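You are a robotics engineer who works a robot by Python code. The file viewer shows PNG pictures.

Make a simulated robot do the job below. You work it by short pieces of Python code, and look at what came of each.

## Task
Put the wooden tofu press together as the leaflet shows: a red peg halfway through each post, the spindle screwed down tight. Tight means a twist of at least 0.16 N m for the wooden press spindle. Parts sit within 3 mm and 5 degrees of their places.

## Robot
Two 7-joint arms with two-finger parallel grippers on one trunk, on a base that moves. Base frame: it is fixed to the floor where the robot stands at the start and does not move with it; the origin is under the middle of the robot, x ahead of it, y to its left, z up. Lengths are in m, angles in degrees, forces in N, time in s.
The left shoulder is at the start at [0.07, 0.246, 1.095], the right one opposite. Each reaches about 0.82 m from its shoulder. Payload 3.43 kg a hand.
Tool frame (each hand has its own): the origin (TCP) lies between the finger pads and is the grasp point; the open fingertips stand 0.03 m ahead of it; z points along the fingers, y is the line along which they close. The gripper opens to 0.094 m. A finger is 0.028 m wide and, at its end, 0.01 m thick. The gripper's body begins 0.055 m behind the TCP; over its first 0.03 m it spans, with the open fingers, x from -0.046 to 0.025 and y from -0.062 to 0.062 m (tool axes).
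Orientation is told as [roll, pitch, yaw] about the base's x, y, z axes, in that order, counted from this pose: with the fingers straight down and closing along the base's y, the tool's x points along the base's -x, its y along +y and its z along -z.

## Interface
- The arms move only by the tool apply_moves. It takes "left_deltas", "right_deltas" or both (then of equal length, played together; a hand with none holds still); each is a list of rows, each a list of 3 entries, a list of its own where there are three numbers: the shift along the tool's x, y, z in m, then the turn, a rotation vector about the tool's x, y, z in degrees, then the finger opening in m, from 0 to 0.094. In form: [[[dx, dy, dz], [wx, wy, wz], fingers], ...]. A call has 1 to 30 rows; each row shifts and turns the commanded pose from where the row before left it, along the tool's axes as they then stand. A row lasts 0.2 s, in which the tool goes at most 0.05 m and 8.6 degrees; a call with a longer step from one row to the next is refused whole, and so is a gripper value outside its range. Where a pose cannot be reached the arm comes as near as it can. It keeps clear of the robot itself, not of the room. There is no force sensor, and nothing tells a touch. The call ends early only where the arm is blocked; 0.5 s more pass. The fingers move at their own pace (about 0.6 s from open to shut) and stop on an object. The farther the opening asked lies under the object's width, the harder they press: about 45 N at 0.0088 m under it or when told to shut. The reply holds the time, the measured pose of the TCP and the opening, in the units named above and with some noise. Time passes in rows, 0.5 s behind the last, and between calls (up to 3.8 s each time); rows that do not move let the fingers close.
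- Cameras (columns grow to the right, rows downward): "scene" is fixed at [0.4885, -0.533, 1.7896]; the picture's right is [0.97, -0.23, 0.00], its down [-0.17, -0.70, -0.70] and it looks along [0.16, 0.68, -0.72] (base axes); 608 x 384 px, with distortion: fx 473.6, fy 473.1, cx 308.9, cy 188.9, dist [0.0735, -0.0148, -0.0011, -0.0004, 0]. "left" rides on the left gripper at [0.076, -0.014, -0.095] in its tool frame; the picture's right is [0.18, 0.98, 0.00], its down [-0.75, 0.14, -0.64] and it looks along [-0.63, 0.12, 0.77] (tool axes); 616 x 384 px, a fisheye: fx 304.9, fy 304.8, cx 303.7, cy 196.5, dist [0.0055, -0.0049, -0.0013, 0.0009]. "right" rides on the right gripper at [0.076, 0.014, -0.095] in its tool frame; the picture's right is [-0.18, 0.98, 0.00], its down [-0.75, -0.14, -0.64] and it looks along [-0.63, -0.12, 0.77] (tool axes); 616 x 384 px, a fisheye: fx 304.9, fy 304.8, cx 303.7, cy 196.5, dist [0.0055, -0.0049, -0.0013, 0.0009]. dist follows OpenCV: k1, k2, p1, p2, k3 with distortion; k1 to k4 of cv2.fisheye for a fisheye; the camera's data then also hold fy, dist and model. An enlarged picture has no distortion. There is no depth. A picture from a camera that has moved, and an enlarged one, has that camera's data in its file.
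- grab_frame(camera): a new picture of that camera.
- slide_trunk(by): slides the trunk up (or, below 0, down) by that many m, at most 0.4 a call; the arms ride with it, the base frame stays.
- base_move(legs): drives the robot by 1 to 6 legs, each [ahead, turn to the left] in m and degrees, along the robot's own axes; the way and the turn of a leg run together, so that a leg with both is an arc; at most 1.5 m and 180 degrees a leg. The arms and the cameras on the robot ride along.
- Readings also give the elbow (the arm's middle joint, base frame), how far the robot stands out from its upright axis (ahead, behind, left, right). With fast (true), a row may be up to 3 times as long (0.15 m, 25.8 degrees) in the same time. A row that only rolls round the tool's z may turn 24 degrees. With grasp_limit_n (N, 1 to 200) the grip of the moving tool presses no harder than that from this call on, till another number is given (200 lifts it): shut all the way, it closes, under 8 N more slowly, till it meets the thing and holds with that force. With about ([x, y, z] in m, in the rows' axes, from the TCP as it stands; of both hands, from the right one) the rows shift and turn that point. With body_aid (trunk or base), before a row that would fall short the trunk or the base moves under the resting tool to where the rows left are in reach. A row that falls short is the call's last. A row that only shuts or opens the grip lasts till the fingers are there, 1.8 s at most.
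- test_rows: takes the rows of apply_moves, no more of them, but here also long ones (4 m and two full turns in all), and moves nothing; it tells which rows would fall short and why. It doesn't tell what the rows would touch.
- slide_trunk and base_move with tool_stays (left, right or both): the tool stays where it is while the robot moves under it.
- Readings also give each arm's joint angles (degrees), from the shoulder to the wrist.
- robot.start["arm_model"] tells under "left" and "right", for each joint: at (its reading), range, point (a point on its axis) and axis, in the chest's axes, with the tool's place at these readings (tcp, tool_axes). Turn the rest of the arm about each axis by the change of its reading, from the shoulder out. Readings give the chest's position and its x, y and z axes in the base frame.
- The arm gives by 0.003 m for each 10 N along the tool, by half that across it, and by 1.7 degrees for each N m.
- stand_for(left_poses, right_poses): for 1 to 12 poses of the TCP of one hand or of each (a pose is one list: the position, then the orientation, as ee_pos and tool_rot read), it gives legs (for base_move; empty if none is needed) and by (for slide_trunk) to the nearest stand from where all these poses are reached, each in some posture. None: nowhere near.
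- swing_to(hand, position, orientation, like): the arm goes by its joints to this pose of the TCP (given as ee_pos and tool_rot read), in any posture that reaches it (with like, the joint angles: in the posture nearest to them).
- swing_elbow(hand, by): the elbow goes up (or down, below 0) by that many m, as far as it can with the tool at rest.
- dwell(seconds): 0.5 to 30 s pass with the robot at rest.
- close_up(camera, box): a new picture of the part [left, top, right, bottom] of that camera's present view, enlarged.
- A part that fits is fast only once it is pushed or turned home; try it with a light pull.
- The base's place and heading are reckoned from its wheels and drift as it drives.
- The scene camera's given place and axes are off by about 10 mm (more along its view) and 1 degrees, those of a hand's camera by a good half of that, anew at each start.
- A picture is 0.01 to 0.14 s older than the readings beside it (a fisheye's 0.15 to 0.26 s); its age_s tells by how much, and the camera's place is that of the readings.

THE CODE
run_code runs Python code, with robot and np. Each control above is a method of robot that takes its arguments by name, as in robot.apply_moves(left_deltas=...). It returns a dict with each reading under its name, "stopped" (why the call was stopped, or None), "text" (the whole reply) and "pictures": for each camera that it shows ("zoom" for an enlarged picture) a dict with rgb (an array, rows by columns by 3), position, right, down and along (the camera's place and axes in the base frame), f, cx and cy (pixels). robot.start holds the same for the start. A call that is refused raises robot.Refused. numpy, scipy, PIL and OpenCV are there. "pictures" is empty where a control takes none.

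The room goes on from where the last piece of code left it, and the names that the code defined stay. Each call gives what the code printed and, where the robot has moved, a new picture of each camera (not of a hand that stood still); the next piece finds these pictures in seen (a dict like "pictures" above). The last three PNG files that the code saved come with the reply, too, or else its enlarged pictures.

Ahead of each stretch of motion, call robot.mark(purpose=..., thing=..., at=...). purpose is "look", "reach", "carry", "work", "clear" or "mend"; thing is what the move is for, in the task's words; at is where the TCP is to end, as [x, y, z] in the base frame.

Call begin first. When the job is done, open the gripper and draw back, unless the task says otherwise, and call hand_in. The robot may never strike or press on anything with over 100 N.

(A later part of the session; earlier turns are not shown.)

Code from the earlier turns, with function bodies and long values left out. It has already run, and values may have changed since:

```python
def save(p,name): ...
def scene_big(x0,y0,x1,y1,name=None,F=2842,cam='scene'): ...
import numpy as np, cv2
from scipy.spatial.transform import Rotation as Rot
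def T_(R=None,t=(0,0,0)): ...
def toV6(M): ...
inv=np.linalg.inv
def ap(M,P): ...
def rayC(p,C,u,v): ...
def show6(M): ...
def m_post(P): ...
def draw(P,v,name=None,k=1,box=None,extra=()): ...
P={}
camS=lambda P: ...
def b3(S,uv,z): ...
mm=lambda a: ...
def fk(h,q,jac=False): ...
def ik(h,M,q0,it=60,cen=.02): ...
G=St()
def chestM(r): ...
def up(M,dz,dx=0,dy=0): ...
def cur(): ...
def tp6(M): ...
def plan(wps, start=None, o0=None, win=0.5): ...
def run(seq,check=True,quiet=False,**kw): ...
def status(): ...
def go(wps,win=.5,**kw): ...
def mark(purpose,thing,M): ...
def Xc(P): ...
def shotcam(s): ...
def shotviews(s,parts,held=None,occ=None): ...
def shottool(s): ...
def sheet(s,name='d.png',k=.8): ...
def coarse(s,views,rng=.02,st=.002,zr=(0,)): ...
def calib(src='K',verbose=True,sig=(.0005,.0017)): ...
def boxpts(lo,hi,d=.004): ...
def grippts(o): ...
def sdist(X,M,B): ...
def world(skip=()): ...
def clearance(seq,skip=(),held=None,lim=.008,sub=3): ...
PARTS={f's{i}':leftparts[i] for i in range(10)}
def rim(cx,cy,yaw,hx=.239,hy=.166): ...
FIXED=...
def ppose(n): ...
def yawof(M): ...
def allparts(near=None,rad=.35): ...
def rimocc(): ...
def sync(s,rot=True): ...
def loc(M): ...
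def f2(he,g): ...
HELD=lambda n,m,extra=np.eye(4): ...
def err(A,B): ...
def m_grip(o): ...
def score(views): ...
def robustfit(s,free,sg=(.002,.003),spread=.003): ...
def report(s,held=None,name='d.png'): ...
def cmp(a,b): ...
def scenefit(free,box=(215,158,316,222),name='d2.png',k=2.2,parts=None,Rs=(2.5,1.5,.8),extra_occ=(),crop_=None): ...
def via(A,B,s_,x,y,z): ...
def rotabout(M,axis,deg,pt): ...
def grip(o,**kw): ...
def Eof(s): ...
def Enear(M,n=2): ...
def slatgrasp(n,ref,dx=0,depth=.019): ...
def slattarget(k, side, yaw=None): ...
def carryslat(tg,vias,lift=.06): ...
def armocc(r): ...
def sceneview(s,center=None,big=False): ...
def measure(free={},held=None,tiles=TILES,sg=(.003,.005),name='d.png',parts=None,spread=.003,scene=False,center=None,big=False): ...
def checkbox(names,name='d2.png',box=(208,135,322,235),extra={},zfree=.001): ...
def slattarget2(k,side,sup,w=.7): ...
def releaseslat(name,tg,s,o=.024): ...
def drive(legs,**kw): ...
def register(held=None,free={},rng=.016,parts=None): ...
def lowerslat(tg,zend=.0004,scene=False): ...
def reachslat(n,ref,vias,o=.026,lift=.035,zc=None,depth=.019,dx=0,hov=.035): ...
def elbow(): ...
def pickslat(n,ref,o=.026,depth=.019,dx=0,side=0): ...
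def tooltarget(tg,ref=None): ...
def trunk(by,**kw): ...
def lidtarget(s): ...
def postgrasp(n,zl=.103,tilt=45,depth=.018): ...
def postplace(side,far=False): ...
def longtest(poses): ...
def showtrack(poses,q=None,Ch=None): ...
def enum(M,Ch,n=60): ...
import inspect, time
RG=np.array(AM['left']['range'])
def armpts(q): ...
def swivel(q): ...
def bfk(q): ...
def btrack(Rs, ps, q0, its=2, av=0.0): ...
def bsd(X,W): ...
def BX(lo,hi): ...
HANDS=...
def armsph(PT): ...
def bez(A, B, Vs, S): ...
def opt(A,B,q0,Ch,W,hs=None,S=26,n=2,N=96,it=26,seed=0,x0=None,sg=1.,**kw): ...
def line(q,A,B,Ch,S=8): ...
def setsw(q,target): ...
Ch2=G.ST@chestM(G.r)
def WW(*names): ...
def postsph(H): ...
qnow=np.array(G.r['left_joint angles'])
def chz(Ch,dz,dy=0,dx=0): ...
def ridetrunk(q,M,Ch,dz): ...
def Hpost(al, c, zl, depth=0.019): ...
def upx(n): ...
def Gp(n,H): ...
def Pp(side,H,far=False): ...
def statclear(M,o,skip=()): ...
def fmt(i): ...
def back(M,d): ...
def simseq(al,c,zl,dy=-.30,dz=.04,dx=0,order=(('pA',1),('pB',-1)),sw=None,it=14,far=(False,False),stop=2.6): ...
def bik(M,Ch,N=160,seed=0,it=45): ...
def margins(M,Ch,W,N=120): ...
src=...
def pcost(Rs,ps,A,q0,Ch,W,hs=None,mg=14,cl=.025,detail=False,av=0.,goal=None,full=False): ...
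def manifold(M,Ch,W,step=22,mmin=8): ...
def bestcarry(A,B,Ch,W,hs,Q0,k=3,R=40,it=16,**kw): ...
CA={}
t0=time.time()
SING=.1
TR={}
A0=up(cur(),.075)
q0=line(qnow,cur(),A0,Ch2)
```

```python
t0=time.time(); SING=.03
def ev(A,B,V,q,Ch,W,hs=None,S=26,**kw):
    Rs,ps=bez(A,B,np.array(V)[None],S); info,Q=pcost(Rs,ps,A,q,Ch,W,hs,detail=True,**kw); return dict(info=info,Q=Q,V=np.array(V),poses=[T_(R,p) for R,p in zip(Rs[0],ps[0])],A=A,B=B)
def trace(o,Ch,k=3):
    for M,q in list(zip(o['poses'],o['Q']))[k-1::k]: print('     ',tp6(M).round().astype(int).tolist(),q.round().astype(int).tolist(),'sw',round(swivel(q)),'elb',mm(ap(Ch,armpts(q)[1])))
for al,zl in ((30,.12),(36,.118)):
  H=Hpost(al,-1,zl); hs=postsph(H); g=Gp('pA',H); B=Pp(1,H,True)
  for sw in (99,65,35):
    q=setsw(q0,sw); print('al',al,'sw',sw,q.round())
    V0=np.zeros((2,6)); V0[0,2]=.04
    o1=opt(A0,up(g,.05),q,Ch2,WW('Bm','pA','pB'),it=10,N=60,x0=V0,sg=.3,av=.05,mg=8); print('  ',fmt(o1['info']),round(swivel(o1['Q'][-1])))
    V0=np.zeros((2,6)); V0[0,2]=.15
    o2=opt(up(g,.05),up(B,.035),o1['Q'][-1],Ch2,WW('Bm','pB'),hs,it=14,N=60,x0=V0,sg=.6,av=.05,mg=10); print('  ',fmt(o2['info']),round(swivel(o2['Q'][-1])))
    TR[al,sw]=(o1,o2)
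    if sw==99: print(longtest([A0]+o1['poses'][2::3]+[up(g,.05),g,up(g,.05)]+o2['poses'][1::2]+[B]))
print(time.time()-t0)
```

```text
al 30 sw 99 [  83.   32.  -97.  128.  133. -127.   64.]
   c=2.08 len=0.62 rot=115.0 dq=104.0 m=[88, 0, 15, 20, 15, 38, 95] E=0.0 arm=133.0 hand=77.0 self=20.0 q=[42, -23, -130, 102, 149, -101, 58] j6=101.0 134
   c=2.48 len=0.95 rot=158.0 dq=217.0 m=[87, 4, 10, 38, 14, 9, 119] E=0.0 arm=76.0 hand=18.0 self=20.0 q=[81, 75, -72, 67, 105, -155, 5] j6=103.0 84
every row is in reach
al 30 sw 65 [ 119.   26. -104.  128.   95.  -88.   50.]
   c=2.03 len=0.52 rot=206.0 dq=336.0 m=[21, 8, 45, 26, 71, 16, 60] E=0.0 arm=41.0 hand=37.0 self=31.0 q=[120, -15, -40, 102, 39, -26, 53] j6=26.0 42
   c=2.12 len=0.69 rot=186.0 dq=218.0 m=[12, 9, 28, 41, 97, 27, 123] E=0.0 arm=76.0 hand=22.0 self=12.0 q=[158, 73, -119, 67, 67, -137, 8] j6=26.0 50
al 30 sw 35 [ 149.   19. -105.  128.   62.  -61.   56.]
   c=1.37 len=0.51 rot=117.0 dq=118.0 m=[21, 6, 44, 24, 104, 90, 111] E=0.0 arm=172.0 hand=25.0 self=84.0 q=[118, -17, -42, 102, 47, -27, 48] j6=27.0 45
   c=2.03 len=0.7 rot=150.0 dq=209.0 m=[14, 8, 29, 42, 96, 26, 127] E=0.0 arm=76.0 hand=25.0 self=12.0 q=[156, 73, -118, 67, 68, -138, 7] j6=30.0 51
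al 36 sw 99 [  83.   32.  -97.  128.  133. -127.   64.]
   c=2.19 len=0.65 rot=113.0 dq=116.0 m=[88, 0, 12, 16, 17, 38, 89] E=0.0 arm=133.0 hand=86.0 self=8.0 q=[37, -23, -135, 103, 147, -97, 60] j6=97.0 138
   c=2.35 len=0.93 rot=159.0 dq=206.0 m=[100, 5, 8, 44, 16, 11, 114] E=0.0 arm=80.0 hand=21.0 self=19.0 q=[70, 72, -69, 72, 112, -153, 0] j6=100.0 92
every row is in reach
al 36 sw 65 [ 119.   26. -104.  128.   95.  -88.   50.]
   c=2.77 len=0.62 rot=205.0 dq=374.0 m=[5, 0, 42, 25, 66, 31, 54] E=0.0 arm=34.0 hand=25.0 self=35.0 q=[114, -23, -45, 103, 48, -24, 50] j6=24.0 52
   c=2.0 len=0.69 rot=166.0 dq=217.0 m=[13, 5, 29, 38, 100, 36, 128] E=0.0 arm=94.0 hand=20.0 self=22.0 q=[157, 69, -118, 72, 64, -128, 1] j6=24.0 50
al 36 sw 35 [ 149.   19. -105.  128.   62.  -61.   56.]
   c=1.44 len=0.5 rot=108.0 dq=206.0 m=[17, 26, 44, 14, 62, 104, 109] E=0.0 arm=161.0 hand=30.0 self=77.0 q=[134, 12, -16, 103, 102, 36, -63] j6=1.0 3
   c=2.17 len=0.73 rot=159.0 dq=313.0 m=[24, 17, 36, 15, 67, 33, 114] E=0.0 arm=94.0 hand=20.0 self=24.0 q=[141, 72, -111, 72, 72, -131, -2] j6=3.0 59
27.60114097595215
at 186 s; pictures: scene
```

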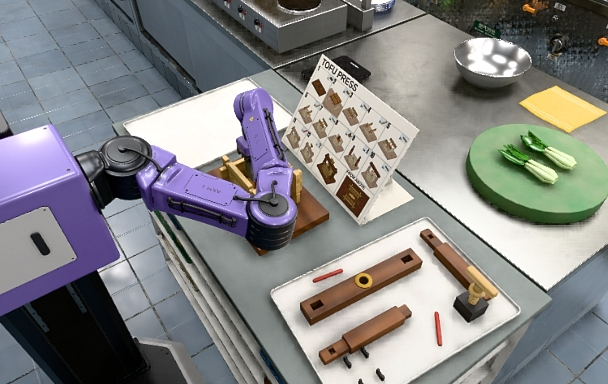

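```python
HP=Hpost(30,-1,.12); hsP=postsph(HP); gA=Gp('pA',HP); hovA=up(gA,.075)
print(tp6(gA))
Qm=manifold(hovA,Ch2,WW('Bm','pA','pB'),step=15,mmin=3)
for q in Qm:
    if np.linalg.norm(q-[118,-15,-42,102,47,-27,48])<190:
        qg=line(q,hovA,gA,Ch2); print(q.round().astype(int).tolist(),round(swivel(q)),'->',qg.round().astype(int).tolist(),round(swivel(qg)))
def jpath(qa,qb,Ch,W,n=14):
    for s in np.linspace(0,1,n+1):
        q=qa+(qb-qa)*s; M=Ch@fk('left',q); X,r=armsph(ap(Ch,bfk(q[None])[3])); 
        print('  ',tp6(M).round().astype(int).tolist(),'hand',round((bsd(ap(M,HANDS[:,:3]),W)-HANDS[:,3]).min()*1000),'arm',round((bsd(X,W)-r).min()*1000))
qb=ik('left',inv(Ch2)@hovA,[125,-15,-48,102,47,-35,48],cen=0)[0]; print(qb.round())
jpath(q0,qb,Ch2,WW('Bm','pA','pB'))
```

```text
[ -61.07 -482.48   15.28   -5.27   30.     -0.  ]
[138, 9, -20, 103, -38, -33, 113] 7 -> [124, 7, -20, 99, -41, -24, 118] 13
[138, 9, -20, 103, 126, 32, -84] 7 -> [124, 7, -20, 99, 126, 24, -74] 13
[140, 15, -16, 103, 113, 38, -79] -1 -> [127, 14, -16, 99, 111, 30, -67] 5
[141, 19, -14, 103, -52, -41, 125] -5 -> [127, 17, -14, 99, -58, -32, 131] 1
[142, 23, -11, 103, 100, 45, -75] -11 -> [129, 23, -10, 99, 95, 38, -63] -7
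[143, 31, -7, 103, -63, -53, 134] -20 -> [130, 30, -5, 99, -71, -46, 141] -16
[143, 31, -6, 103, 88, 54, -74] -21 -> [130, 32, -4, 99, 83, 47, -63] -18
[144, 46, 3, 103, 70, 70, -78] -39 -> [129, 47, 8, 99, 65, 63, -68] -36
[144, 45, 2, 103, -71, -68, 140] -37 -> [130, 44, 6, 99, -79, -60, 145] -33
[135, 2, -25, 103, -22, -28, 99] 16 -> [122, 1, -25, 99, -23, -20, 102] 22
[135, 3, -24, 103, 141, 28, -93] 15 -> [122, 2, -24, 99, 143, 20, -85] 20
[132, -4, -29, 103, -4, -26, 85] 24 -> [120, -3, -29, 99, -5, -18, 87] 28
[129, -9, -34, 103, 14, -25, 71] 31 -> [117, -7, -32, 99, 14, -18, 72] 33
[125, -14, -38, 103, 32, -27, 57] 39 -> [114, -11, -36, 99, 32, -20, 58] 39
[120, -19, -45, 103, 50, -31, 46] 47 -> [111, -16, -42, 99, 51, -23, 45] 47
[121. -19. -44. 103.  47. -30.  48.]
   [-1, -2, 176, 90, 0, 0] hand 36 arm 181
   [0, -21, 152, 88, 1, 4] hand 10 arm 170
   [1, -42, 129, 85, 2, 7] hand -15 arm 149
   [0, -65, 109, 80, 3, 11] hand -35 arm 127
   [-1, -89, 91, 75, 4, 13] hand -23 arm 110
   [-2, -115, 76, 69, 6, 15] hand -1 arm 103
   [-3, -143, 64, 62, 7, 16] hand 24 arm 110
   [-3, -174, 55, 54, 9, 16] hand 22 arm 129
   [-4, -208, 49, 46, 10, 16] hand 30 arm 157
   [-5, -245, 47, 38, 12, 14] hand 33 arm 168
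   [-8, -286, 47, 29, 15, 12] hand 35 arm 162
   [-14, -331, 52, 20, 18, 10] hand 12 arm 166
   [-23, -380, 60, 12, 21, 7] hand 22 arm 173
   [-39, -431, 73, 3, 25, 4] hand 37 arm 183
   [-61, -482, 90, -5, 30, 0] hand 57 arm 197
at 186 s; pictures: none, as the robot has not moved
```

```python
q35=setsw(q0,36); by=float((armpts(q35)[1]-armpts(q0)[1])[2]); print(by)
mark('clear','lid',A0)
seq=plan([(A0,None,.13)]); clearance(seq)
run(seq)
q=np.array(G.r['left_joint angles']); by=float((armpts(q35)[1]-armpts(q)[1])[2])
mark('reach','post',gA)
r=robot.swing_elbow(hand='left',by=round(by,3)); G.r=r; print(r['stopped']); status(); print(swivel(np.array(r['left_joint angles'])))
```

```text
0.2488453534201373
rows 6 clear {('grip', 'LL'): (3.9, 0)}
t 187.3 cmd [ -1.27  -1.56 176.08  89.99   0.46  -0.16] open 0.0402 
  read-cmd [-1.5   0.37  0.04 -0.06 -0.34 -0.04] fk-cmd [-1.36  0.03 -0.4  -0.19 -0.31  0.03] 
  q [83.9, 32.1, -96.5, 128.3, 132.3, -125.1, 63.1] chest [0.0543, 0.1668, 1.173]
None
t 189.4 cmd [ -1.27  -1.56 176.08  89.99   0.46  -0.16] open 0.0402 
  read-cmd [-1.13  0.23  0.14 -0.06 -0.34 -0.04] fk-cmd [-1.46 -0.16 -0.55 -0.26 -0.25 -0.02] 
  q [144.8, 20.5, -105.4, 128.3, 68.0, -64.2, 53.4] chest [0.0546, 0.1665, 1.1732]
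39.56429206978768
at 189 s; pictures: scene, left
```

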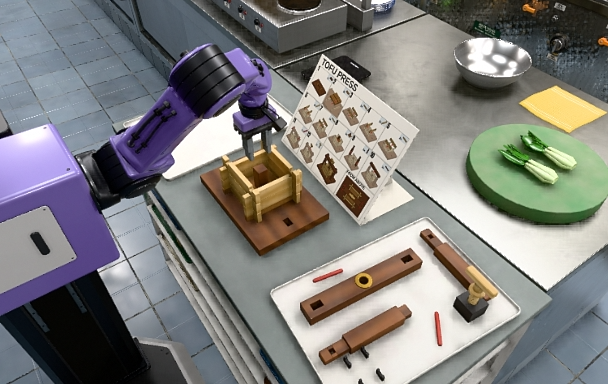

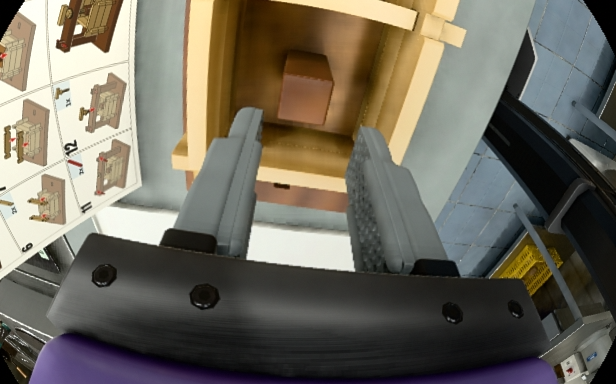

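```python
qn=np.array(G.r['left_joint angles']); ChN=G.ST@chestM(G.r); SING=.05
hovA=up(gA,.045); V0=np.zeros((2,6)); V0[0,2]=.03
o1=opt(cur(),hovA,qn,ChN,WW('Bm','pA','pB'),it=12,N=60,x0=V0,sg=.25,av=.05,mg=6,cl=.035); print(fmt(o1['info'])); trace(o1,ChN)
BL=Pp(1,HP,True); V0=np.zeros((2,6)); V0[0,2]=.15
o2=min([opt(hovA,up(BL,.035),o1['Q'][-1],ChN,WW('Bm','pB'),hsP,it=18,N=72,x0=V0,sg=.6,av=.05,mg=10,cl=.035,seed=s,n=2) for s in (0,1)],key=lambda o:o['info']['c']); print(fmt(o2['info'])); trace(o2,ChN,2)
print(longtest(o1['poses'][1::2]+[gA,hovA]+o2['poses'][1::2]+[BL]))
checkbox(['LL'])
```

```text
c=1.4 len=0.51 rot=113.0 dq=115.0 m=[25, 3, 44, 24, 97, 90, 114] E=0.0 arm=167.0 hand=33.0 self=87.0 q=[114, -20, -46, 102, 58, -30, 42] j6=30.0
      [11, -60, 176, 78, -4, 5] [145, 19, -97, 123, 65, -71, 57] sw 37 elb [-198.7 -223.7  542.4]
      [18, -117, 172, 66, -7, 7] [145, 17, -89, 119, 64, -74, 57] sw 35 elb [-204.7 -229.6  541.6]
      [18, -173, 159, 56, -6, 8] [142, 15, -80, 116, 63, -74, 57] sw 35 elb [-215.8 -247.7  533.6]
      [9, -227, 140, 46, -3, 9] [136, 11, -70, 113, 62, -70, 57] sw 37 elb [-237.1 -276.4  517.2]
      [-5, -281, 116, 35, 3, 11] [129, 5, -61, 110, 61, -66, 58] sw 41 elb [-268.4 -306.1  494. ]
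      [-22, -335, 95, 24, 9, 11] [124, -2, -55, 107, 60, -61, 57] sw 44 elb [-305.  -327.5  469.6]
      [-38, -389, 78, 13, 15, 8] [120, -9, -51, 105, 59, -53, 54] sw 47 elb [-342.3 -338.   449. ]
      [-52, -445, 66, 2, 23, 3] [116, -16, -48, 103, 58, -40, 47] sw 49 elb [-376.8 -340.8  431.4]
c=2.03 len=0.7 rot=141.0 dq=201.0 m=[13, 7, 29, 44, 96, 26, 133] E=0.0 arm=76.0 hand=32.0 self=12.0 q=[157, 73, -118, 66, 68, -138, 8] j6=33.0
      [-25, -427, 84, -5, 24, 6] [119, -13, -49, 105, 55, -37, 37] sw 48 elb [-361.7 -337.2  445.9]
      [9, -369, 108, -5, 19, 13] [122, -7, -54, 106, 52, -46, 34] sw 47 elb [-327.8 -331.5  463.1]
      [38, -309, 131, -4, 13, 20] [124, -1, -60, 105, 47, -56, 33] sw 47 elb [-295.4 -325.6  471.4]
      [61, -246, 154, -4, 7, 28] [124, 5, -66, 103, 43, -65, 31] sw 48 elb [-264.8 -320.2  472. ]
      [77, -181, 175, -3, 1, 36] [123, 11, -72, 101, 38, -72, 28] sw 50 elb [-236.  -315.2  466.3]
      [86, -117, 192, 0, -4, 44] [121, 16, -76, 99, 34, -76, 25] sw 53 elb [-208.5 -309.6  456.3]
      [89, -57, 205, 3, -9, 50] [120, 22, -80, 98, 30, -78, 22] sw 55 elb [-181.1 -300.5  445.4]
      [86, -4, 212, 7, -14, 54] [120, 29, -83, 97, 27, -80, 18] sw 57 elb [-153.  -284.7  437.9]
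      [78, 40, 212, 12, -20, 54] [122, 36, -87, 94, 27, -83, 15] sw 56 elb [-124.8 -259.4  436.3]
      [67, 75, 205, 16, -27, 50] [128, 44, -91, 90, 30, -90, 12] sw 53 elb [ -97.6 -223.5  438.2]
      [54, 99, 193, 18, -37, 41] [136, 52, -98, 84, 37, -100, 9] sw 50 elb [ -72.7 -178.5  435.8]
      [40, 116, 175, 15, -49, 26] [146, 62, -106, 76, 49, -116, 7] sw 48 elb [ -51.2 -129.   419. ]
      [25, 128, 155, 0, -60, 0] [157, 73, -118, 66, 68, -138, 8] sw 51 elb [-35.7 -83.2 381.1]
every row is in reach
n 2020 med 0.42 inl 0.86
LL [-0.03 -0.24 12.46 -0.23 -0.08 -0.66] [0.5 0.8 0.9 2.5 2.5 5.2]
at 189 s; pictures: scene, d2.png
```

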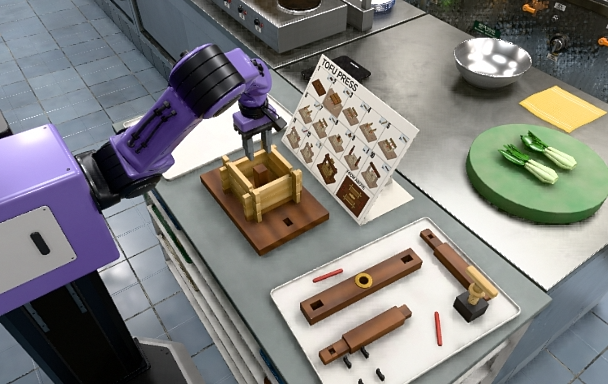

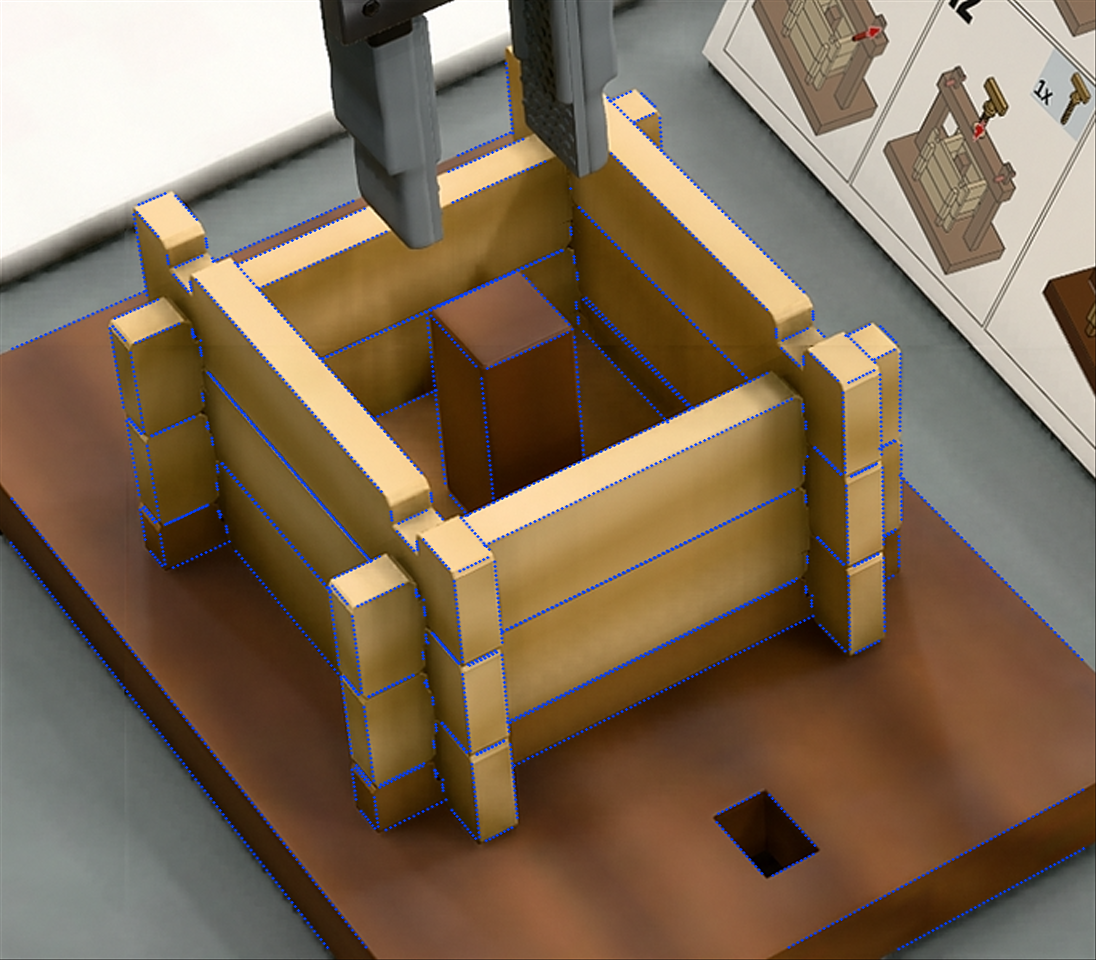

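```python
S=scene_big(310,292,420,384,None,F=5200); SA=S
v=dict(p=S,cam=camS,parts=[PARTS['pA']])
im=draw(P,v,None,1); save(im,'a.png'); print(im.shape)
S2=scene_big(410,220,525,325,'b.png',F=4200)
```

```text
(997, 1200, 3)
at 189 s; pictures: a.png, b.png
```

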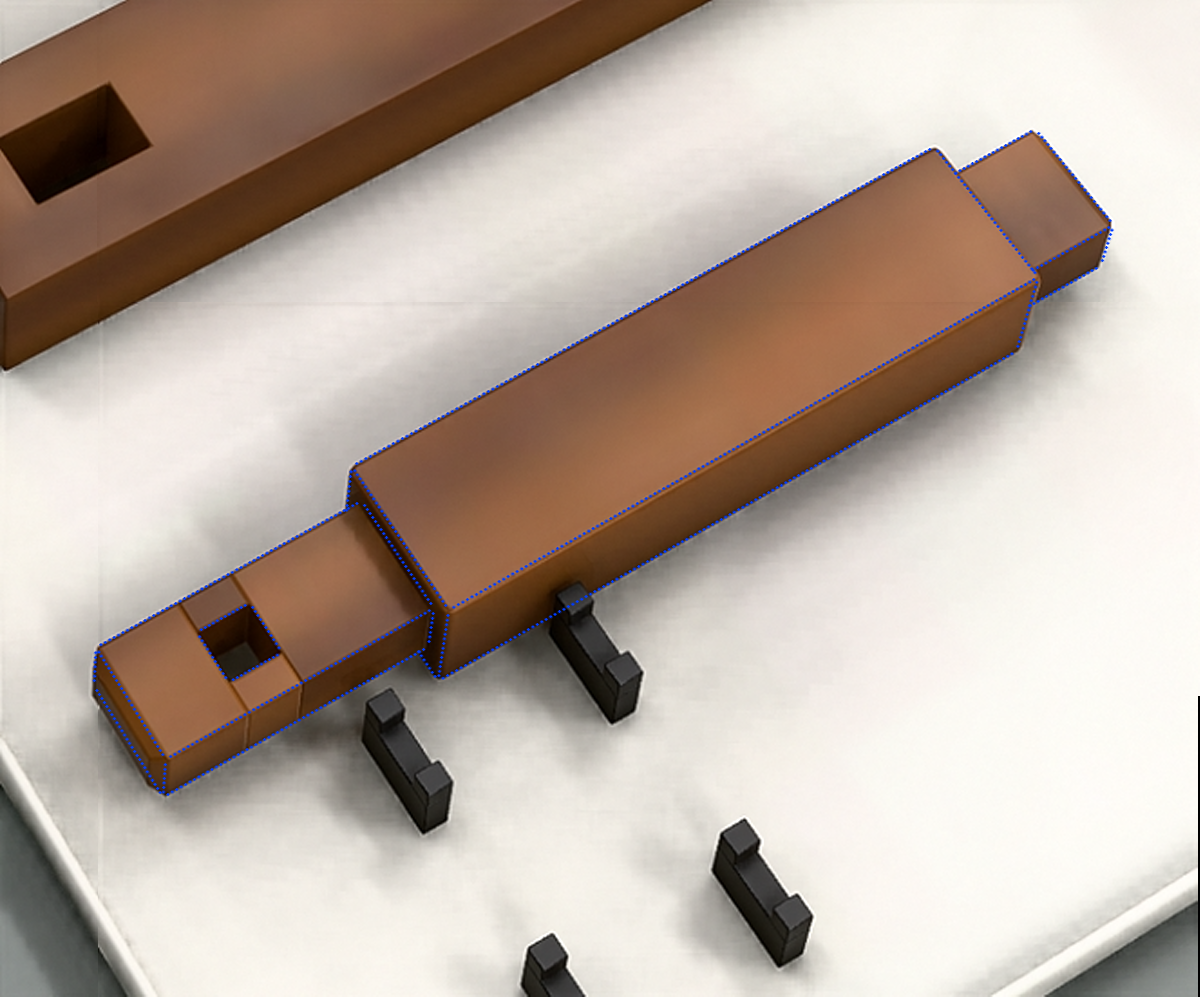

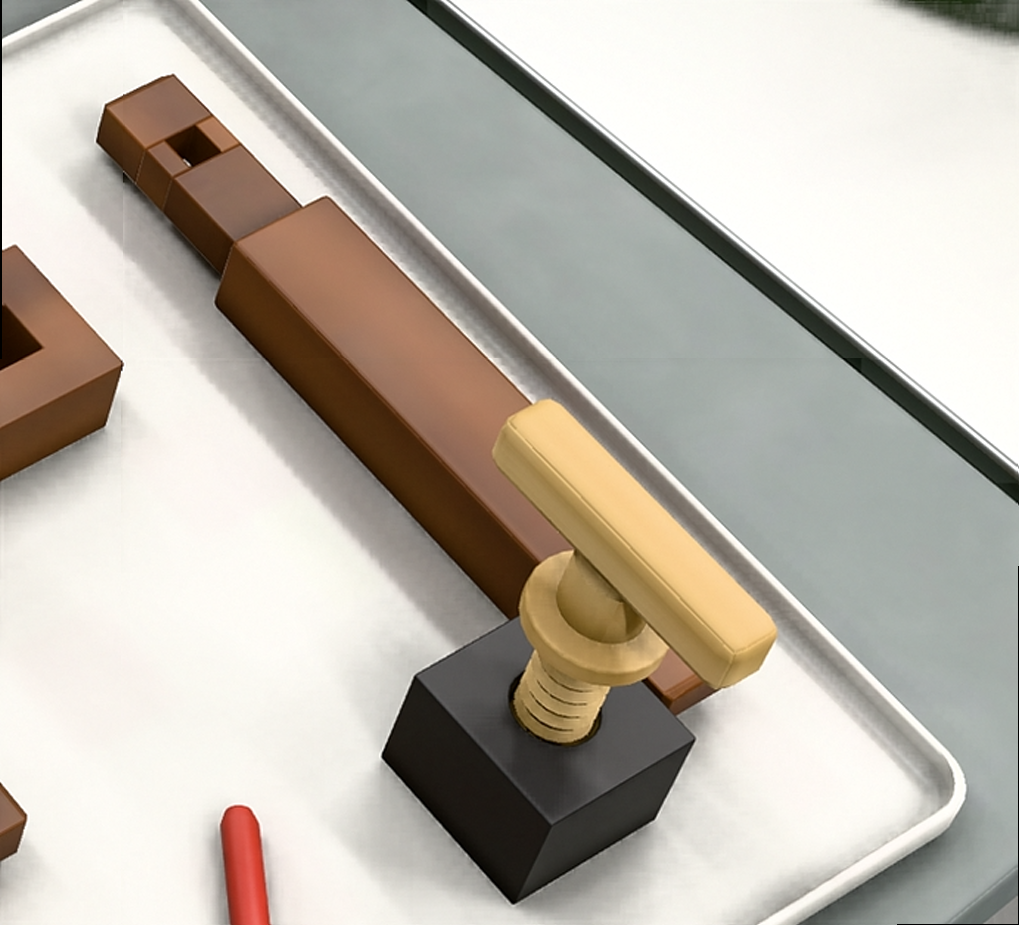

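```python
C=camS(P)
def zof(S,top,xy):
    o,d=rayC(S,camS(P),*top); t=((np.array(xy[:2])-o[:2])@d[:2])/(d[:2]@d[:2]); return o[2]+t*d[2]
R_={}
for nm,bot,top,near in [('r0',(616,723),(621,687),(572,581)),('r1',(426,833),(430,796),(389,688)),('r2',(785,967),(792,930),(744,819))]:
    b=b3(SA,bot,-.025); z=zof(SA,top,b); f=b3(SA,near,z); print(nm,mm(b),round(z*1000,1),mm(f), 'in post frame',mm(ap(inv(ppose('pA')),b)),mm(ap(inv(ppose('pA')),f)))
print(show6(ppose('pA')))
```

```text
r0 [ -62.2 -524.3  -25. ] -9.9 [ -56.3 -501.8   -9.9] in post frame [-14.9 -41.8 117.3] [  0.2 -18.8 113.5]
r1 [-106.3 -520.1  -25. ] -9.0 [ -99.6 -498.6   -9. ] in post frame [-14.9 -41.7 161.6] [  1.1 -19.6 156.9]
r2 [ -67.2 -579.4  -25. ] -9.0 [ -60.8 -557.7   -9. ] in post frame [-14.9 -97.  117.2] [  1.1 -74.8 112.8]
[  58.42 -493.51  -10.1    -5.27  -90.      0.  ]
at 189 s; pictures: none, as the robot has not moved
```

```python
MA=ppose('pA')
FIXED['rests']=(MA.copy(),np.array([[(-.015,-.042,.1125),(.001,-.0188,.1185)],[(-.015,-.042,.1565),(.001,-.0188,.1625)],[(-.015,-.097,.1125),(.001,-.074,.1185)],[(-.015,-.097,.1565),(.001,-.074,.1625)]]))
HP=Hpost(30,-1,.146,.0185); hsP=postsph(HP); gA=Gp('pA',HP); BL=Pp(1,HP,True)
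print(tp6(gA),statclear(gA,.05,['pA']),statclear(gA,.034,['pA']),statclear(BL,.05))
hovA=up(gA,.045); V0=np.zeros((2,6)); V0[0,2]=.03
o1=opt(cur(),hovA,qn,ChN,WW('Bm','pA','pB'),it=12,N=60,x0=V0,sg=.2,av=.08,mg=4,cl=.035); print(fmt(o1['info'])); trace(o1,ChN)
V0=np.zeros((2,6)); V0[0,2]=.15
o2=min([opt(hovA,up(BL,.035),o1['Q'][-1],ChN,WW('Bm','pB'),hsP,it=18,N=72,x0=V0,sg=.6,av=.08,mg=10,cl=.035,seed=s,n=2) for s in (0,1)],key=lambda o:o['info']['c']); print(fmt(o2['info'])); trace(o2,ChN,3)
print(longtest(o1['poses'][1::2]+[gA,hovA]+o2['poses'][1::2]+[BL]))
```

```text
[ -86.96 -480.1    15.78   -5.27   30.     -0.  ] {'table': np.float64(7.6), 'rests': np.float64(5.3)} {'table': np.float64(7.6), 'rests': np.float64(5.3)} {}
c=1.5 len=0.51 rot=135.0 dq=149.0 m=[27, 1, 45, 25, 99, 73, 99] E=0.0 arm=170.0 hand=31.0 self=80.0 q=[118, -22, -41, 105, 50, -27, 49] j6=27.0
      [7, -55, 182, 80, -1, 13] [142, 21, -96, 118, 61, -79, 67] sw 40 elb [-188.5 -232.8  529.8]
      [10, -109, 182, 68, -3, 22] [141, 21, -87, 110, 58, -89, 73] sw 38 elb [-188.2 -241.5  522.7]
      [8, -164, 170, 54, -3, 26] [137, 18, -76, 106, 55, -90, 72] sw 38 elb [-202.3 -263.2  512.2]
      [-2, -221, 150, 37, 1, 27] [131, 11, -66, 105, 52, -85, 68] sw 40 elb [-236.2 -294.9  495.7]
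      [-18, -278, 124, 21, 6, 27] [125, 2, -58, 105, 49, -76, 63] sw 44 elb [-283.4 -322.5  474. ]
      [-37, -334, 99, 7, 12, 25] [120, -7, -52, 104, 47, -66, 59] sw 46 elb [-329.5 -336.6  453.4]
      [-56, -390, 80, -2, 18, 20] [118, -14, -48, 104, 47, -55, 55] sw 48 elb [-365.1 -338.5  441.8]
      [-75, -444, 67, -6, 24, 9] [118, -19, -44, 104, 48, -39, 51] sw 47 elb [-391.3 -334.6  437.6]
c=2.16 len=0.71 rot=163.0 dq=228.0 m=[13, 5, 27, 39, 94, 22, 130] E=0.0 arm=90.0 hand=36.0 self=11.0 q=[157, 71, -120, 67, 70, -142, 9] j6=30.0
      [-36, -389, 104, -16, 20, 14] [128, -11, -46, 111, 41, -38, 34] sw 41 elb [-353.8 -317.2  483.3]
      [11, -296, 146, -22, 6, 27] [131, -3, -55, 110, 32, -54, 25] sw 40 elb [-310.2 -306.2  501.5]
      [49, -203, 184, -24, -9, 38] [130, 5, -65, 107, 24, -66, 17] sw 42 elb [-268.2 -302.5  498.7]
      [75, -113, 214, -20, -23, 49] [127, 13, -72, 104, 15, -73, 10] sw 46 elb [-226.1 -300.7  482.6]
      [87, -32, 233, -12, -33, 58] [124, 22, -78, 100, 9, -77, 5] sw 49 elb [-181.6 -290.5  462.8]
      [84, 32, 236, -1, -40, 60] [125, 33, -83, 95, 11, -84, 3] sw 50 elb [-135.  -261.1  449.9]
      [69, 79, 224, 8, -46, 51] [132, 46, -90, 86, 22, -98, 3] sw 48 elb [ -90.7 -207.7  443.4]
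      [45, 111, 200, 9, -54, 27] [145, 60, -104, 75, 45, -120, 4] sw 47 elb [ -54.9 -136.6  424.9]
every row is in reach
at 189 s; pictures: scene
```

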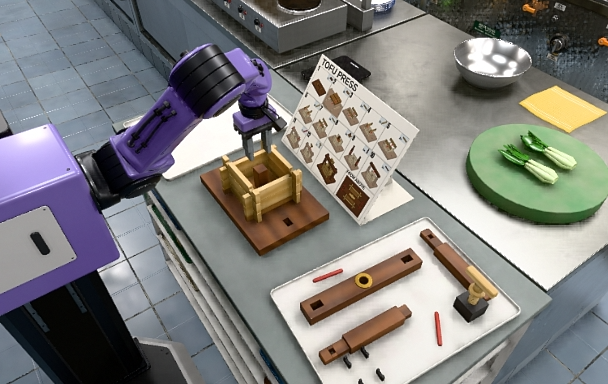

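```python
A=cur()
wps=[(via(A,hovA,.32,-.005,-.16,.172),.05,.25),(via(A,hovA,.8,-.06,-.39,.09),.05,.25),(hovA,.05,.18)]
seq=plan(wps,win=.6); clearance(seq,lim=.03)
t=longtest([s[0] for s in seq[1::2]]+[hovA,gA,hovA]+o2['poses'][1::2]+[BL]); print(t)
assert 'every row' in t
mark('reach','post',gA); run(seq); print(elbow(),swivel(np.array(G.r['left_joint angles'])))
G.E=np.eye(4)
s=measure(free={'pA':[.0015,.0015,.0005,.01,.01,.01]},spread=.004)
```

```text
rows 16 clear {('grip', 'pA'): (24.1, 15)}
every row is in reach
t 193.1 cmd [ -86.96 -480.1    60.78   -5.27   30.      0.  ] open 0.0501 
  read-cmd [-0.95  1.14  1.34 -0.1  -0.19 -0.03] fk-cmd [-1.05  1.41  1.18 -0.07 -0.15  0.  ] 
  q [121.7, -17.4, -36.2, 104.9, 34.0, -23.8, 58.9] chest [0.0542, 0.1674, 1.1741]
[-386.9 -326.   452.2] 40.25355173141965
scores [299, 404, 290, 156, 386, 118]
n 596 med 0.41 inl 0.85
seen [ -87.04 -477.83   62.77   -5.24   30.18    0.12] seen-cmd [-0.08  2.27  1.99  0.03  0.18  0.12] seen-read [ 0.9  1.1  0.7  0.  -0.   0.2]
pA [  56.96 -493.2   -11.5     0.1    -0.37  174.76]
at 193 s; pictures: scene, left, d.png
```

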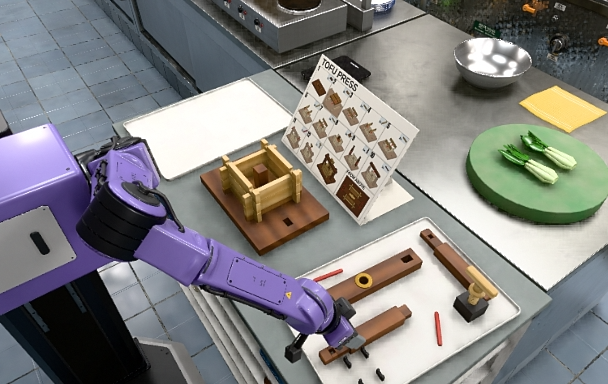

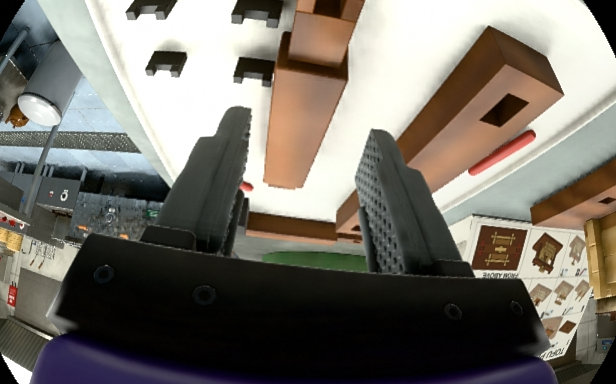

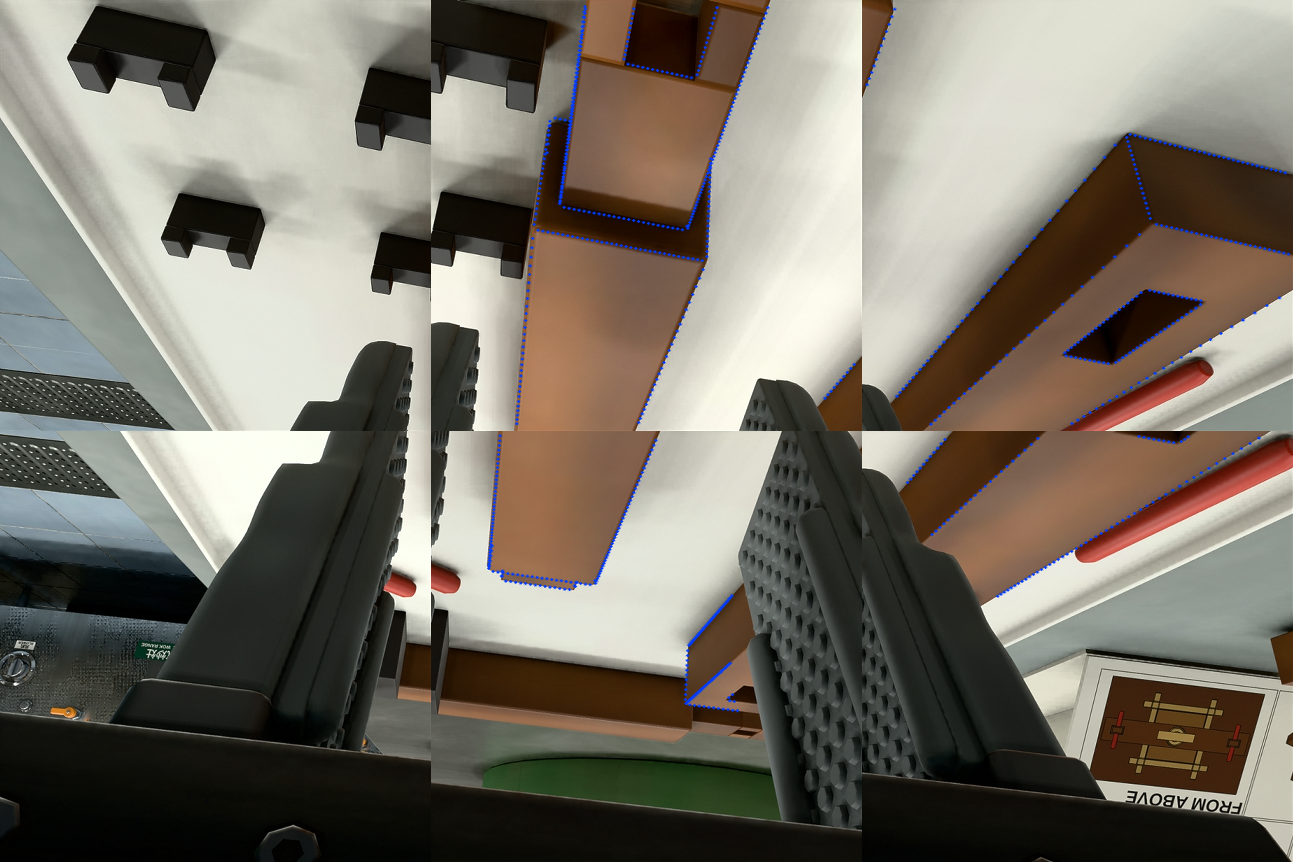

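```python
print(show6(ppose('pA')))
FIXED['rests']=(ppose('pA').copy(),FIXED['rests'][1])
gA=Gp('pA',HP); tg=loc(gA); print(tp6(gA),tp6(tg),statclear(gA,.05,['pA']))
go([(tg,.05,.06)],win=.4)
s=measure(free={'pA':[.001,.001,.0005,.005,.005,.005]},spread=.002)
Mt=shottool(s); print('tool in post',show6(inv(upx('pA'))@Mt),'want',show6(inv(HP)))
FIXED['rests']=(ppose('pA').copy(),FIXED['rests'][1]); print(statclear(Mt,.034,['pA']))
```

```text
[  56.96 -493.2   -10.1   -15.09  -89.62    9.85]
[ -88.25 -479.84   16.73   -5.18   29.63   -0.12] [ -88.2  -482.12   14.75   -5.21   29.45   -0.23] {'table': np.float64(8.5), 'rests': np.float64(5.3)}
t 194.7 cmd [ -88.2  -482.12   14.75   -5.21   29.45   -0.23] open 0.0501 
  read-cmd [ 1.56  1.41  0.78 -0.18 -0.44  0.17] fk-cmd [ 0.44  1.23  0.28 -0.18 -0.49  0.11] 
  q [114.8, -15.3, -35.1, 101.2, 34.3, -19.4, 59.5] chest [0.0542, 0.1672, 1.1741]
scores [417, 418, 419, 336, 300, 418]
n 711 med 0.47 inl 0.87
seen [ -87.14 -481.96   18.54   -4.88   29.92   -0.45] seen-cmd [ 1.06  0.16  3.79  0.33  0.47 -0.22] seen-read [-0.5 -1.2  3.   0.1  0.  -0. ]
pA [  57.65 -494.    -11.5     0.02   -0.25  174.71]
tool in post [  27.99   -1.37  145.41  179.64  -59.83 -179.32] want [ 25.88   0.   146.   180.   -60.   180.  ]
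{'table': np.float64(10.2), 'rests': np.float64(6.8)}
at 195 s; pictures: scene, left, d.png
```

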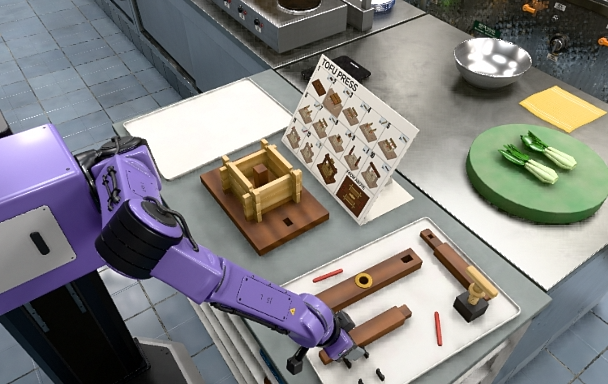

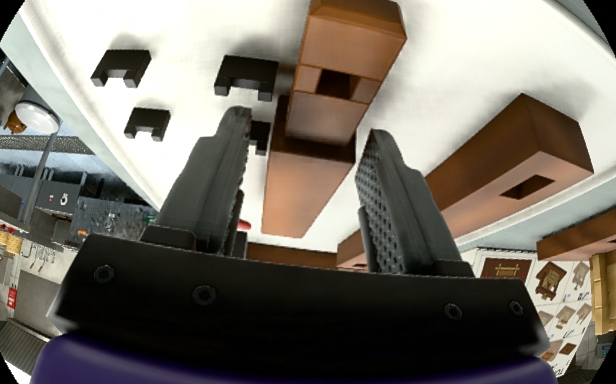

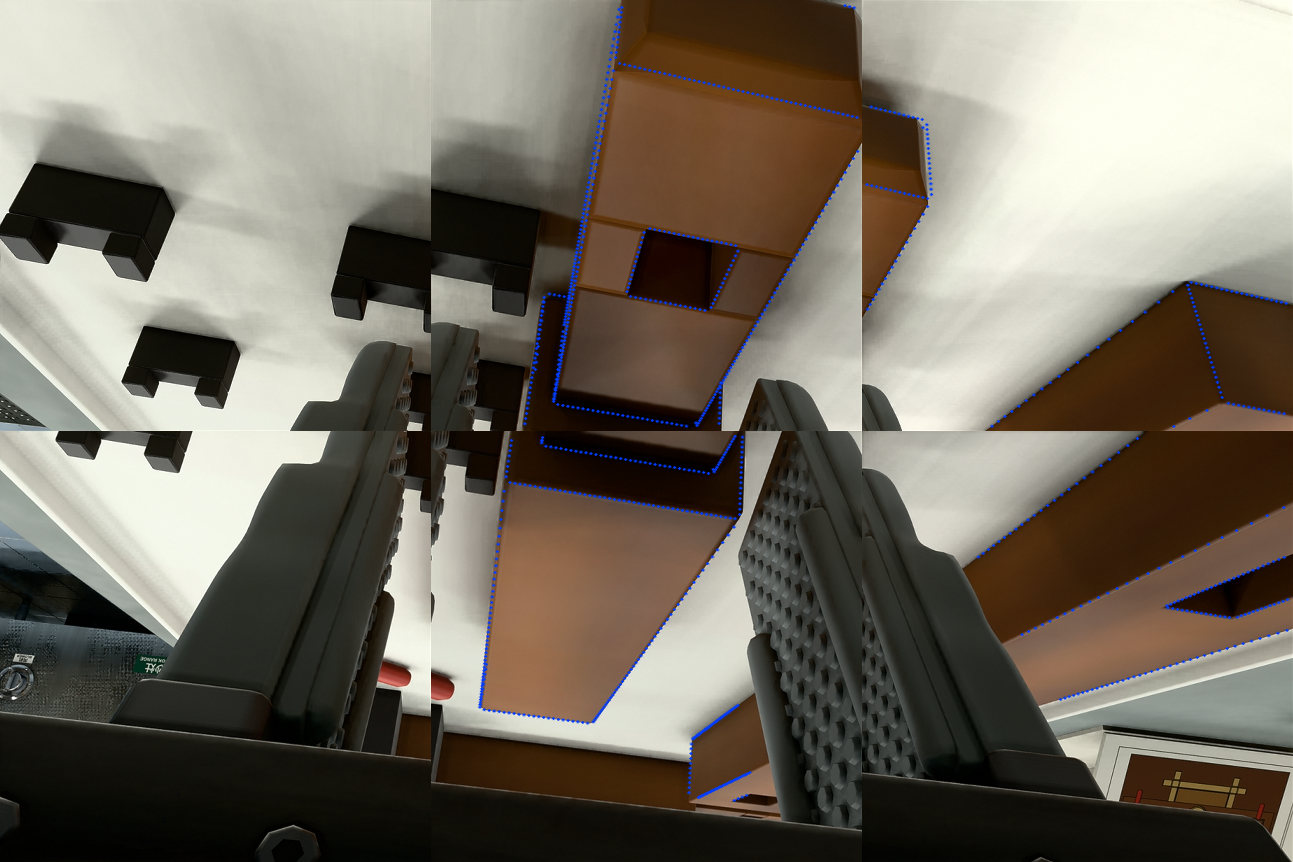

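```python
want=Gp('pA',HP); d=want[:3,3]-Mt[:3,3]; print(mm(d))
tg=up(cur(),d[2]-.0005,d[0],d[1])
run([(tg,.05)],quiet=True); grip(0.0)
s=measure(free={'pA':[.0015,.0015,.0005,.008,.008,.008]},spread=.002)
Mt=shottool(s); print('tool in post',show6(inv(upx('pA'))@Mt))
```

```text
[-0.5  1.4 -2.1]
grip 0.0351 None t 196.4
scores [336, 420, 298, 419, 220, 308]
n 612 med 0.29 inl 0.93
seen [ -88.19 -480.51   13.     -4.9    29.71   -0.39] seen-cmd [ 0.48  0.19  0.86  0.31  0.26 -0.16] seen-read [-0.   0.3  0.6  0.1  0.  -0.1]
pA [  58.19 -493.97  -11.5     0.02   -0.18  174.93]
tool in post [  22.64    0.47  147.08 -179.95  -60.11 -179.72]
at 196 s; pictures: scene, left, d.png
```

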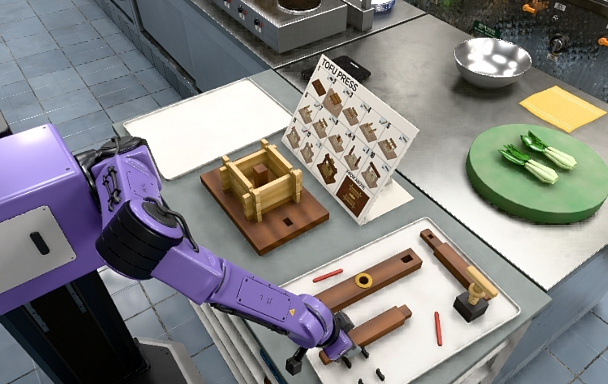

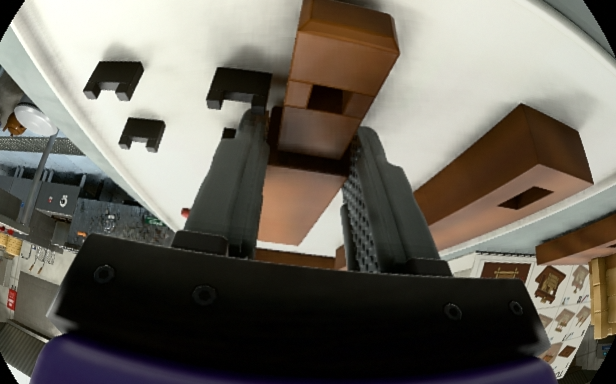

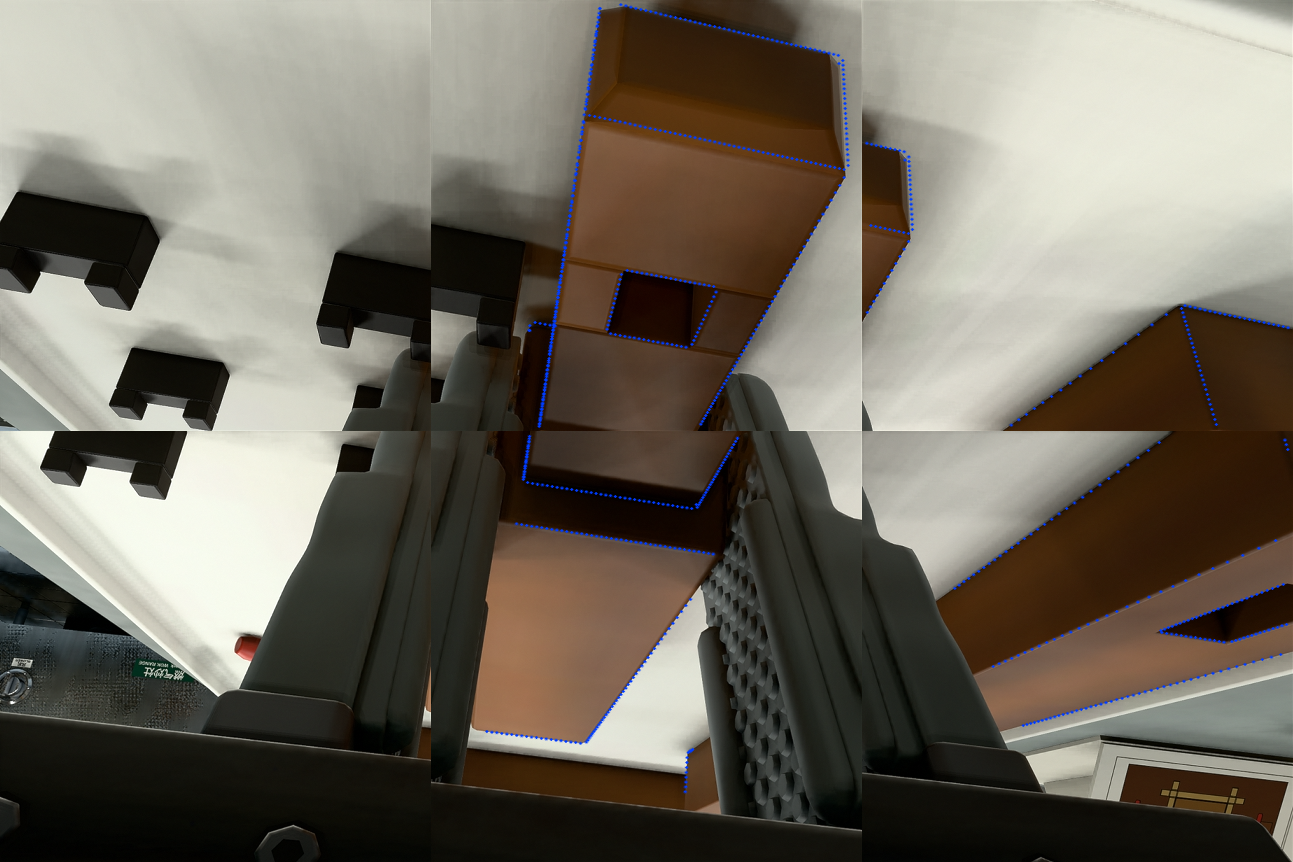

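```python
Hh=inv(Mt)@upx('pA'); P['h']=toV6(Hh); G.flip=np.eye(4); print(show6(Hh),show6(HP))
pA_entry=PARTS.pop('pA')
BL=Pp(1,Hh,True); qn=np.array(G.r['left_joint angles']); ChN=G.ST@chestM(G.r)
A=up(cur(),.04); qa=line(qn,cur(),A,ChN)
o2=min([opt(A,up(BL,.045),qa,ChN,WW('Bm','pB'),postsph(Hh),it=18,N=72,x0=o2['V'],sg=.35,av=.08,mg=10,cl=.04,seed=s_,n=2) for s_ in (0,1)],key=lambda o:o['info']['c']); print(fmt(o2['info'])); trace(o2,ChN,2)
def pathwps(o,v=.2,w=38,op=None): return [(M,op,v,w) for M in o['poses']]
seq=plan([(A,0,.12)]+pathwps(o2,.2,36,0),win=.6)
clearance(seq,held=(m_post(P)[1],Hh),lim=.035)
print(longtest([s_[0] for s_ in seq[:-1]][::-1][::2][::-1]+[seq[-1][0],BL]))
```

```text
[-116.23   -0.28   92.92 -179.42   60.11 -179.35] [-113.5     0.     95.41  180.     60.    180.  ]
c=2.2 len=0.68 rot=190.0 dq=230.0 m=[13, 8, 26, 39, 94, 22, 116] E=0.0 arm=90.0 hand=40.0 self=11.0 q=[157, 70, -121, 69, 70, -142, 9] j6=26.0
      [-55, -427, 80, -11, 28, 11] [125, -14, -40, 108, 29, -30, 54] sw 40 elb [-370.  -324.4  466.9]
      [-24, -372, 108, -16, 25, 22] [127, -12, -45, 111, 25, -37, 50] sw 41 elb [-355.7 -319.6  478.8]
      [5, -315, 133, -20, 19, 33] [127, -8, -50, 111, 20, -46, 46] sw 42 elb [-337.1 -318.2  484. ]
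      [28, -257, 155, -21, 10, 44] [126, -4, -55, 110, 15, -55, 42] sw 44 elb [-313.7 -320.4  481.3]
      [45, -198, 174, -20, 0, 54] [123, 1, -60, 108, 11, -64, 39] sw 46 elb [-286.3 -325.2  469.6]
      [57, -140, 190, -15, -10, 65] [119, 7, -63, 107, 7, -71, 36] sw 49 elb [-255.8 -329.6  450.3]
      [63, -84, 200, -8, -18, 74] [115, 14, -66, 105, 4, -76, 33] sw 53 elb [-222.5 -328.7  428.5]
      [64, -33, 207, 2, -24, 80] [112, 21, -68, 103, 3, -81, 31] sw 55 elb [-186.8 -318.3  412.2]
      [61, 11, 210, 11, -28, 81] [113, 30, -71, 100, 5, -85, 28] sw 55 elb [-150.2 -295.6  408.5]
      [54, 49, 209, 18, -33, 75] [119, 39, -76, 95, 11, -92, 23] sw 52 elb [-115.5 -259.1  417.9]
      [45, 80, 205, 23, -41, 61] [129, 48, -86, 88, 22, -101, 17] sw 49 elb [ -85.3 -209.2  430.2]
      [34, 106, 199, 20, -52, 38] [141, 58, -100, 80, 40, -116, 10] sw 47 elb [ -60.2 -150.3  429.1]
      [23, 128, 192, 0, -60, 0] [157, 70, -121, 69, 70, -142, 9] sw 51 elb [-40.7 -88.9 401. ]
rows 33 clear {('grip', 'table'): (5.3, 0), ('grip', 'rests'): (3.1, 0), ('held', 'table'): (-0.2, 0), ('held', 'rimR'): (23.5, 0), ('held', 'rests'): (1.0, 0), ('held', 'B'): (20.9, 32)}
every row is in reach
at 196 s; pictures: scene
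```

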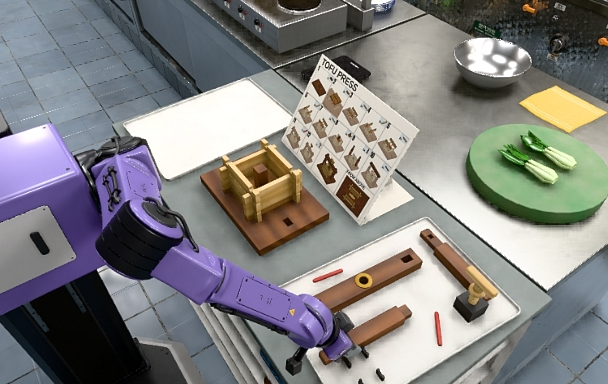

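```python
Bh=up(BL,.045)
for V in ([[0,0,.16,0,0,0],[0,0,-.04,0,0,0]],[[.1,0,.07,0,0,0],[-.02,-.01,0,0,0,0]],[[0.03,0.02,.13,.35,0,0],[0,0,-.03,0,0,0]],[[0.03,0.02,.12,.5,0,0],[0,0,-.03,-.1,0,0]],[[0.03,0.02,.10,.6,0,0],[0,-.01,-.02,-.2,0,0]]):
    o=ev(A,Bh,V,qa,ChN,WW('Bm','pB'),postsph(Hh),av=.08,mg=10); print(V,'\n  ',fmt(o['info']),longtest([A]+o['poses']+[BL])[:150])
print(o2['V'].round(2))
```

```text
[[0, 0, 0.16, 0, 0, 0], [0, 0, -0.04, 0, 0, 0]] 
   c=17.79 len=0.75 rot=90.0 dq=236.0 m=[-23, 11, 19, 25, 117, 24, 118] E=0.0 arm=98.0 hand=-22.0 self=-4.0 q=[193, 58, -128, 69, 47, -140, 25] j6=22.0 every row is in reach
[[0.1, 0, 0.07, 0, 0, 0], [-0.02, -0.01, 0, 0, 0, 0]] 
   c=11.57 len=0.7 rot=90.0 dq=216.0 m=[-11, 12, 20, 35, 109, 24, 119] E=0.0 arm=98.0 hand=-44.0 self=-0.0 q=[181, 63, -127, 69, 55, -140, 18] j6=23.0 every row is in reach
[[0.03, 0.02, 0.13, 0.35, 0, 0], [0, 0, -0.03, 0, 0, 0]] 
   c=10.44 len=0.71 rot=100.0 dq=210.0 m=[-17, 11, 19, 33, 113, 24, 117] E=0.0 arm=98.0 hand=-23.0 self=-1.0 q=[187, 61, -128, 69, 51, -140, 21] j6=26.0 every row is in reach
[[0.03, 0.02, 0.12, 0.5, 0, 0], [0, 0, -0.03, -0.1, 0, 0]] 
   c=8.55 len=0.7 rot=112.0 dq=213.0 m=[-16, 11, 19, 34, 113, 24, 117] E=0.0 arm=98.0 hand=-11.0 self=-0.0 q=[186, 61, -128, 69, 51, -140, 20] j6=25.0 every row is in reach
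[[0.03, 0.02, 0.1, 0.6, 0, 0], [0, -0.01, -0.02, -0.2, 0, 0]] 
   c=7.63 len=0.68 rot=125.0 dq=217.0 m=[-14, 11, 19, 34, 111, 24, 118] E=0.0 arm=98.0 hand=-6.0 self=1.0 q=[184, 62, -128, 69, 53, -140, 19] j6=24.0 every row is in reach
[[ 0.09  0.06  0.07  1.19 -0.16 -0.45]
 [ 0.01 -0.02 -0.   -0.26 -0.17  0.17]]
at 196 s; pictures: scene
```

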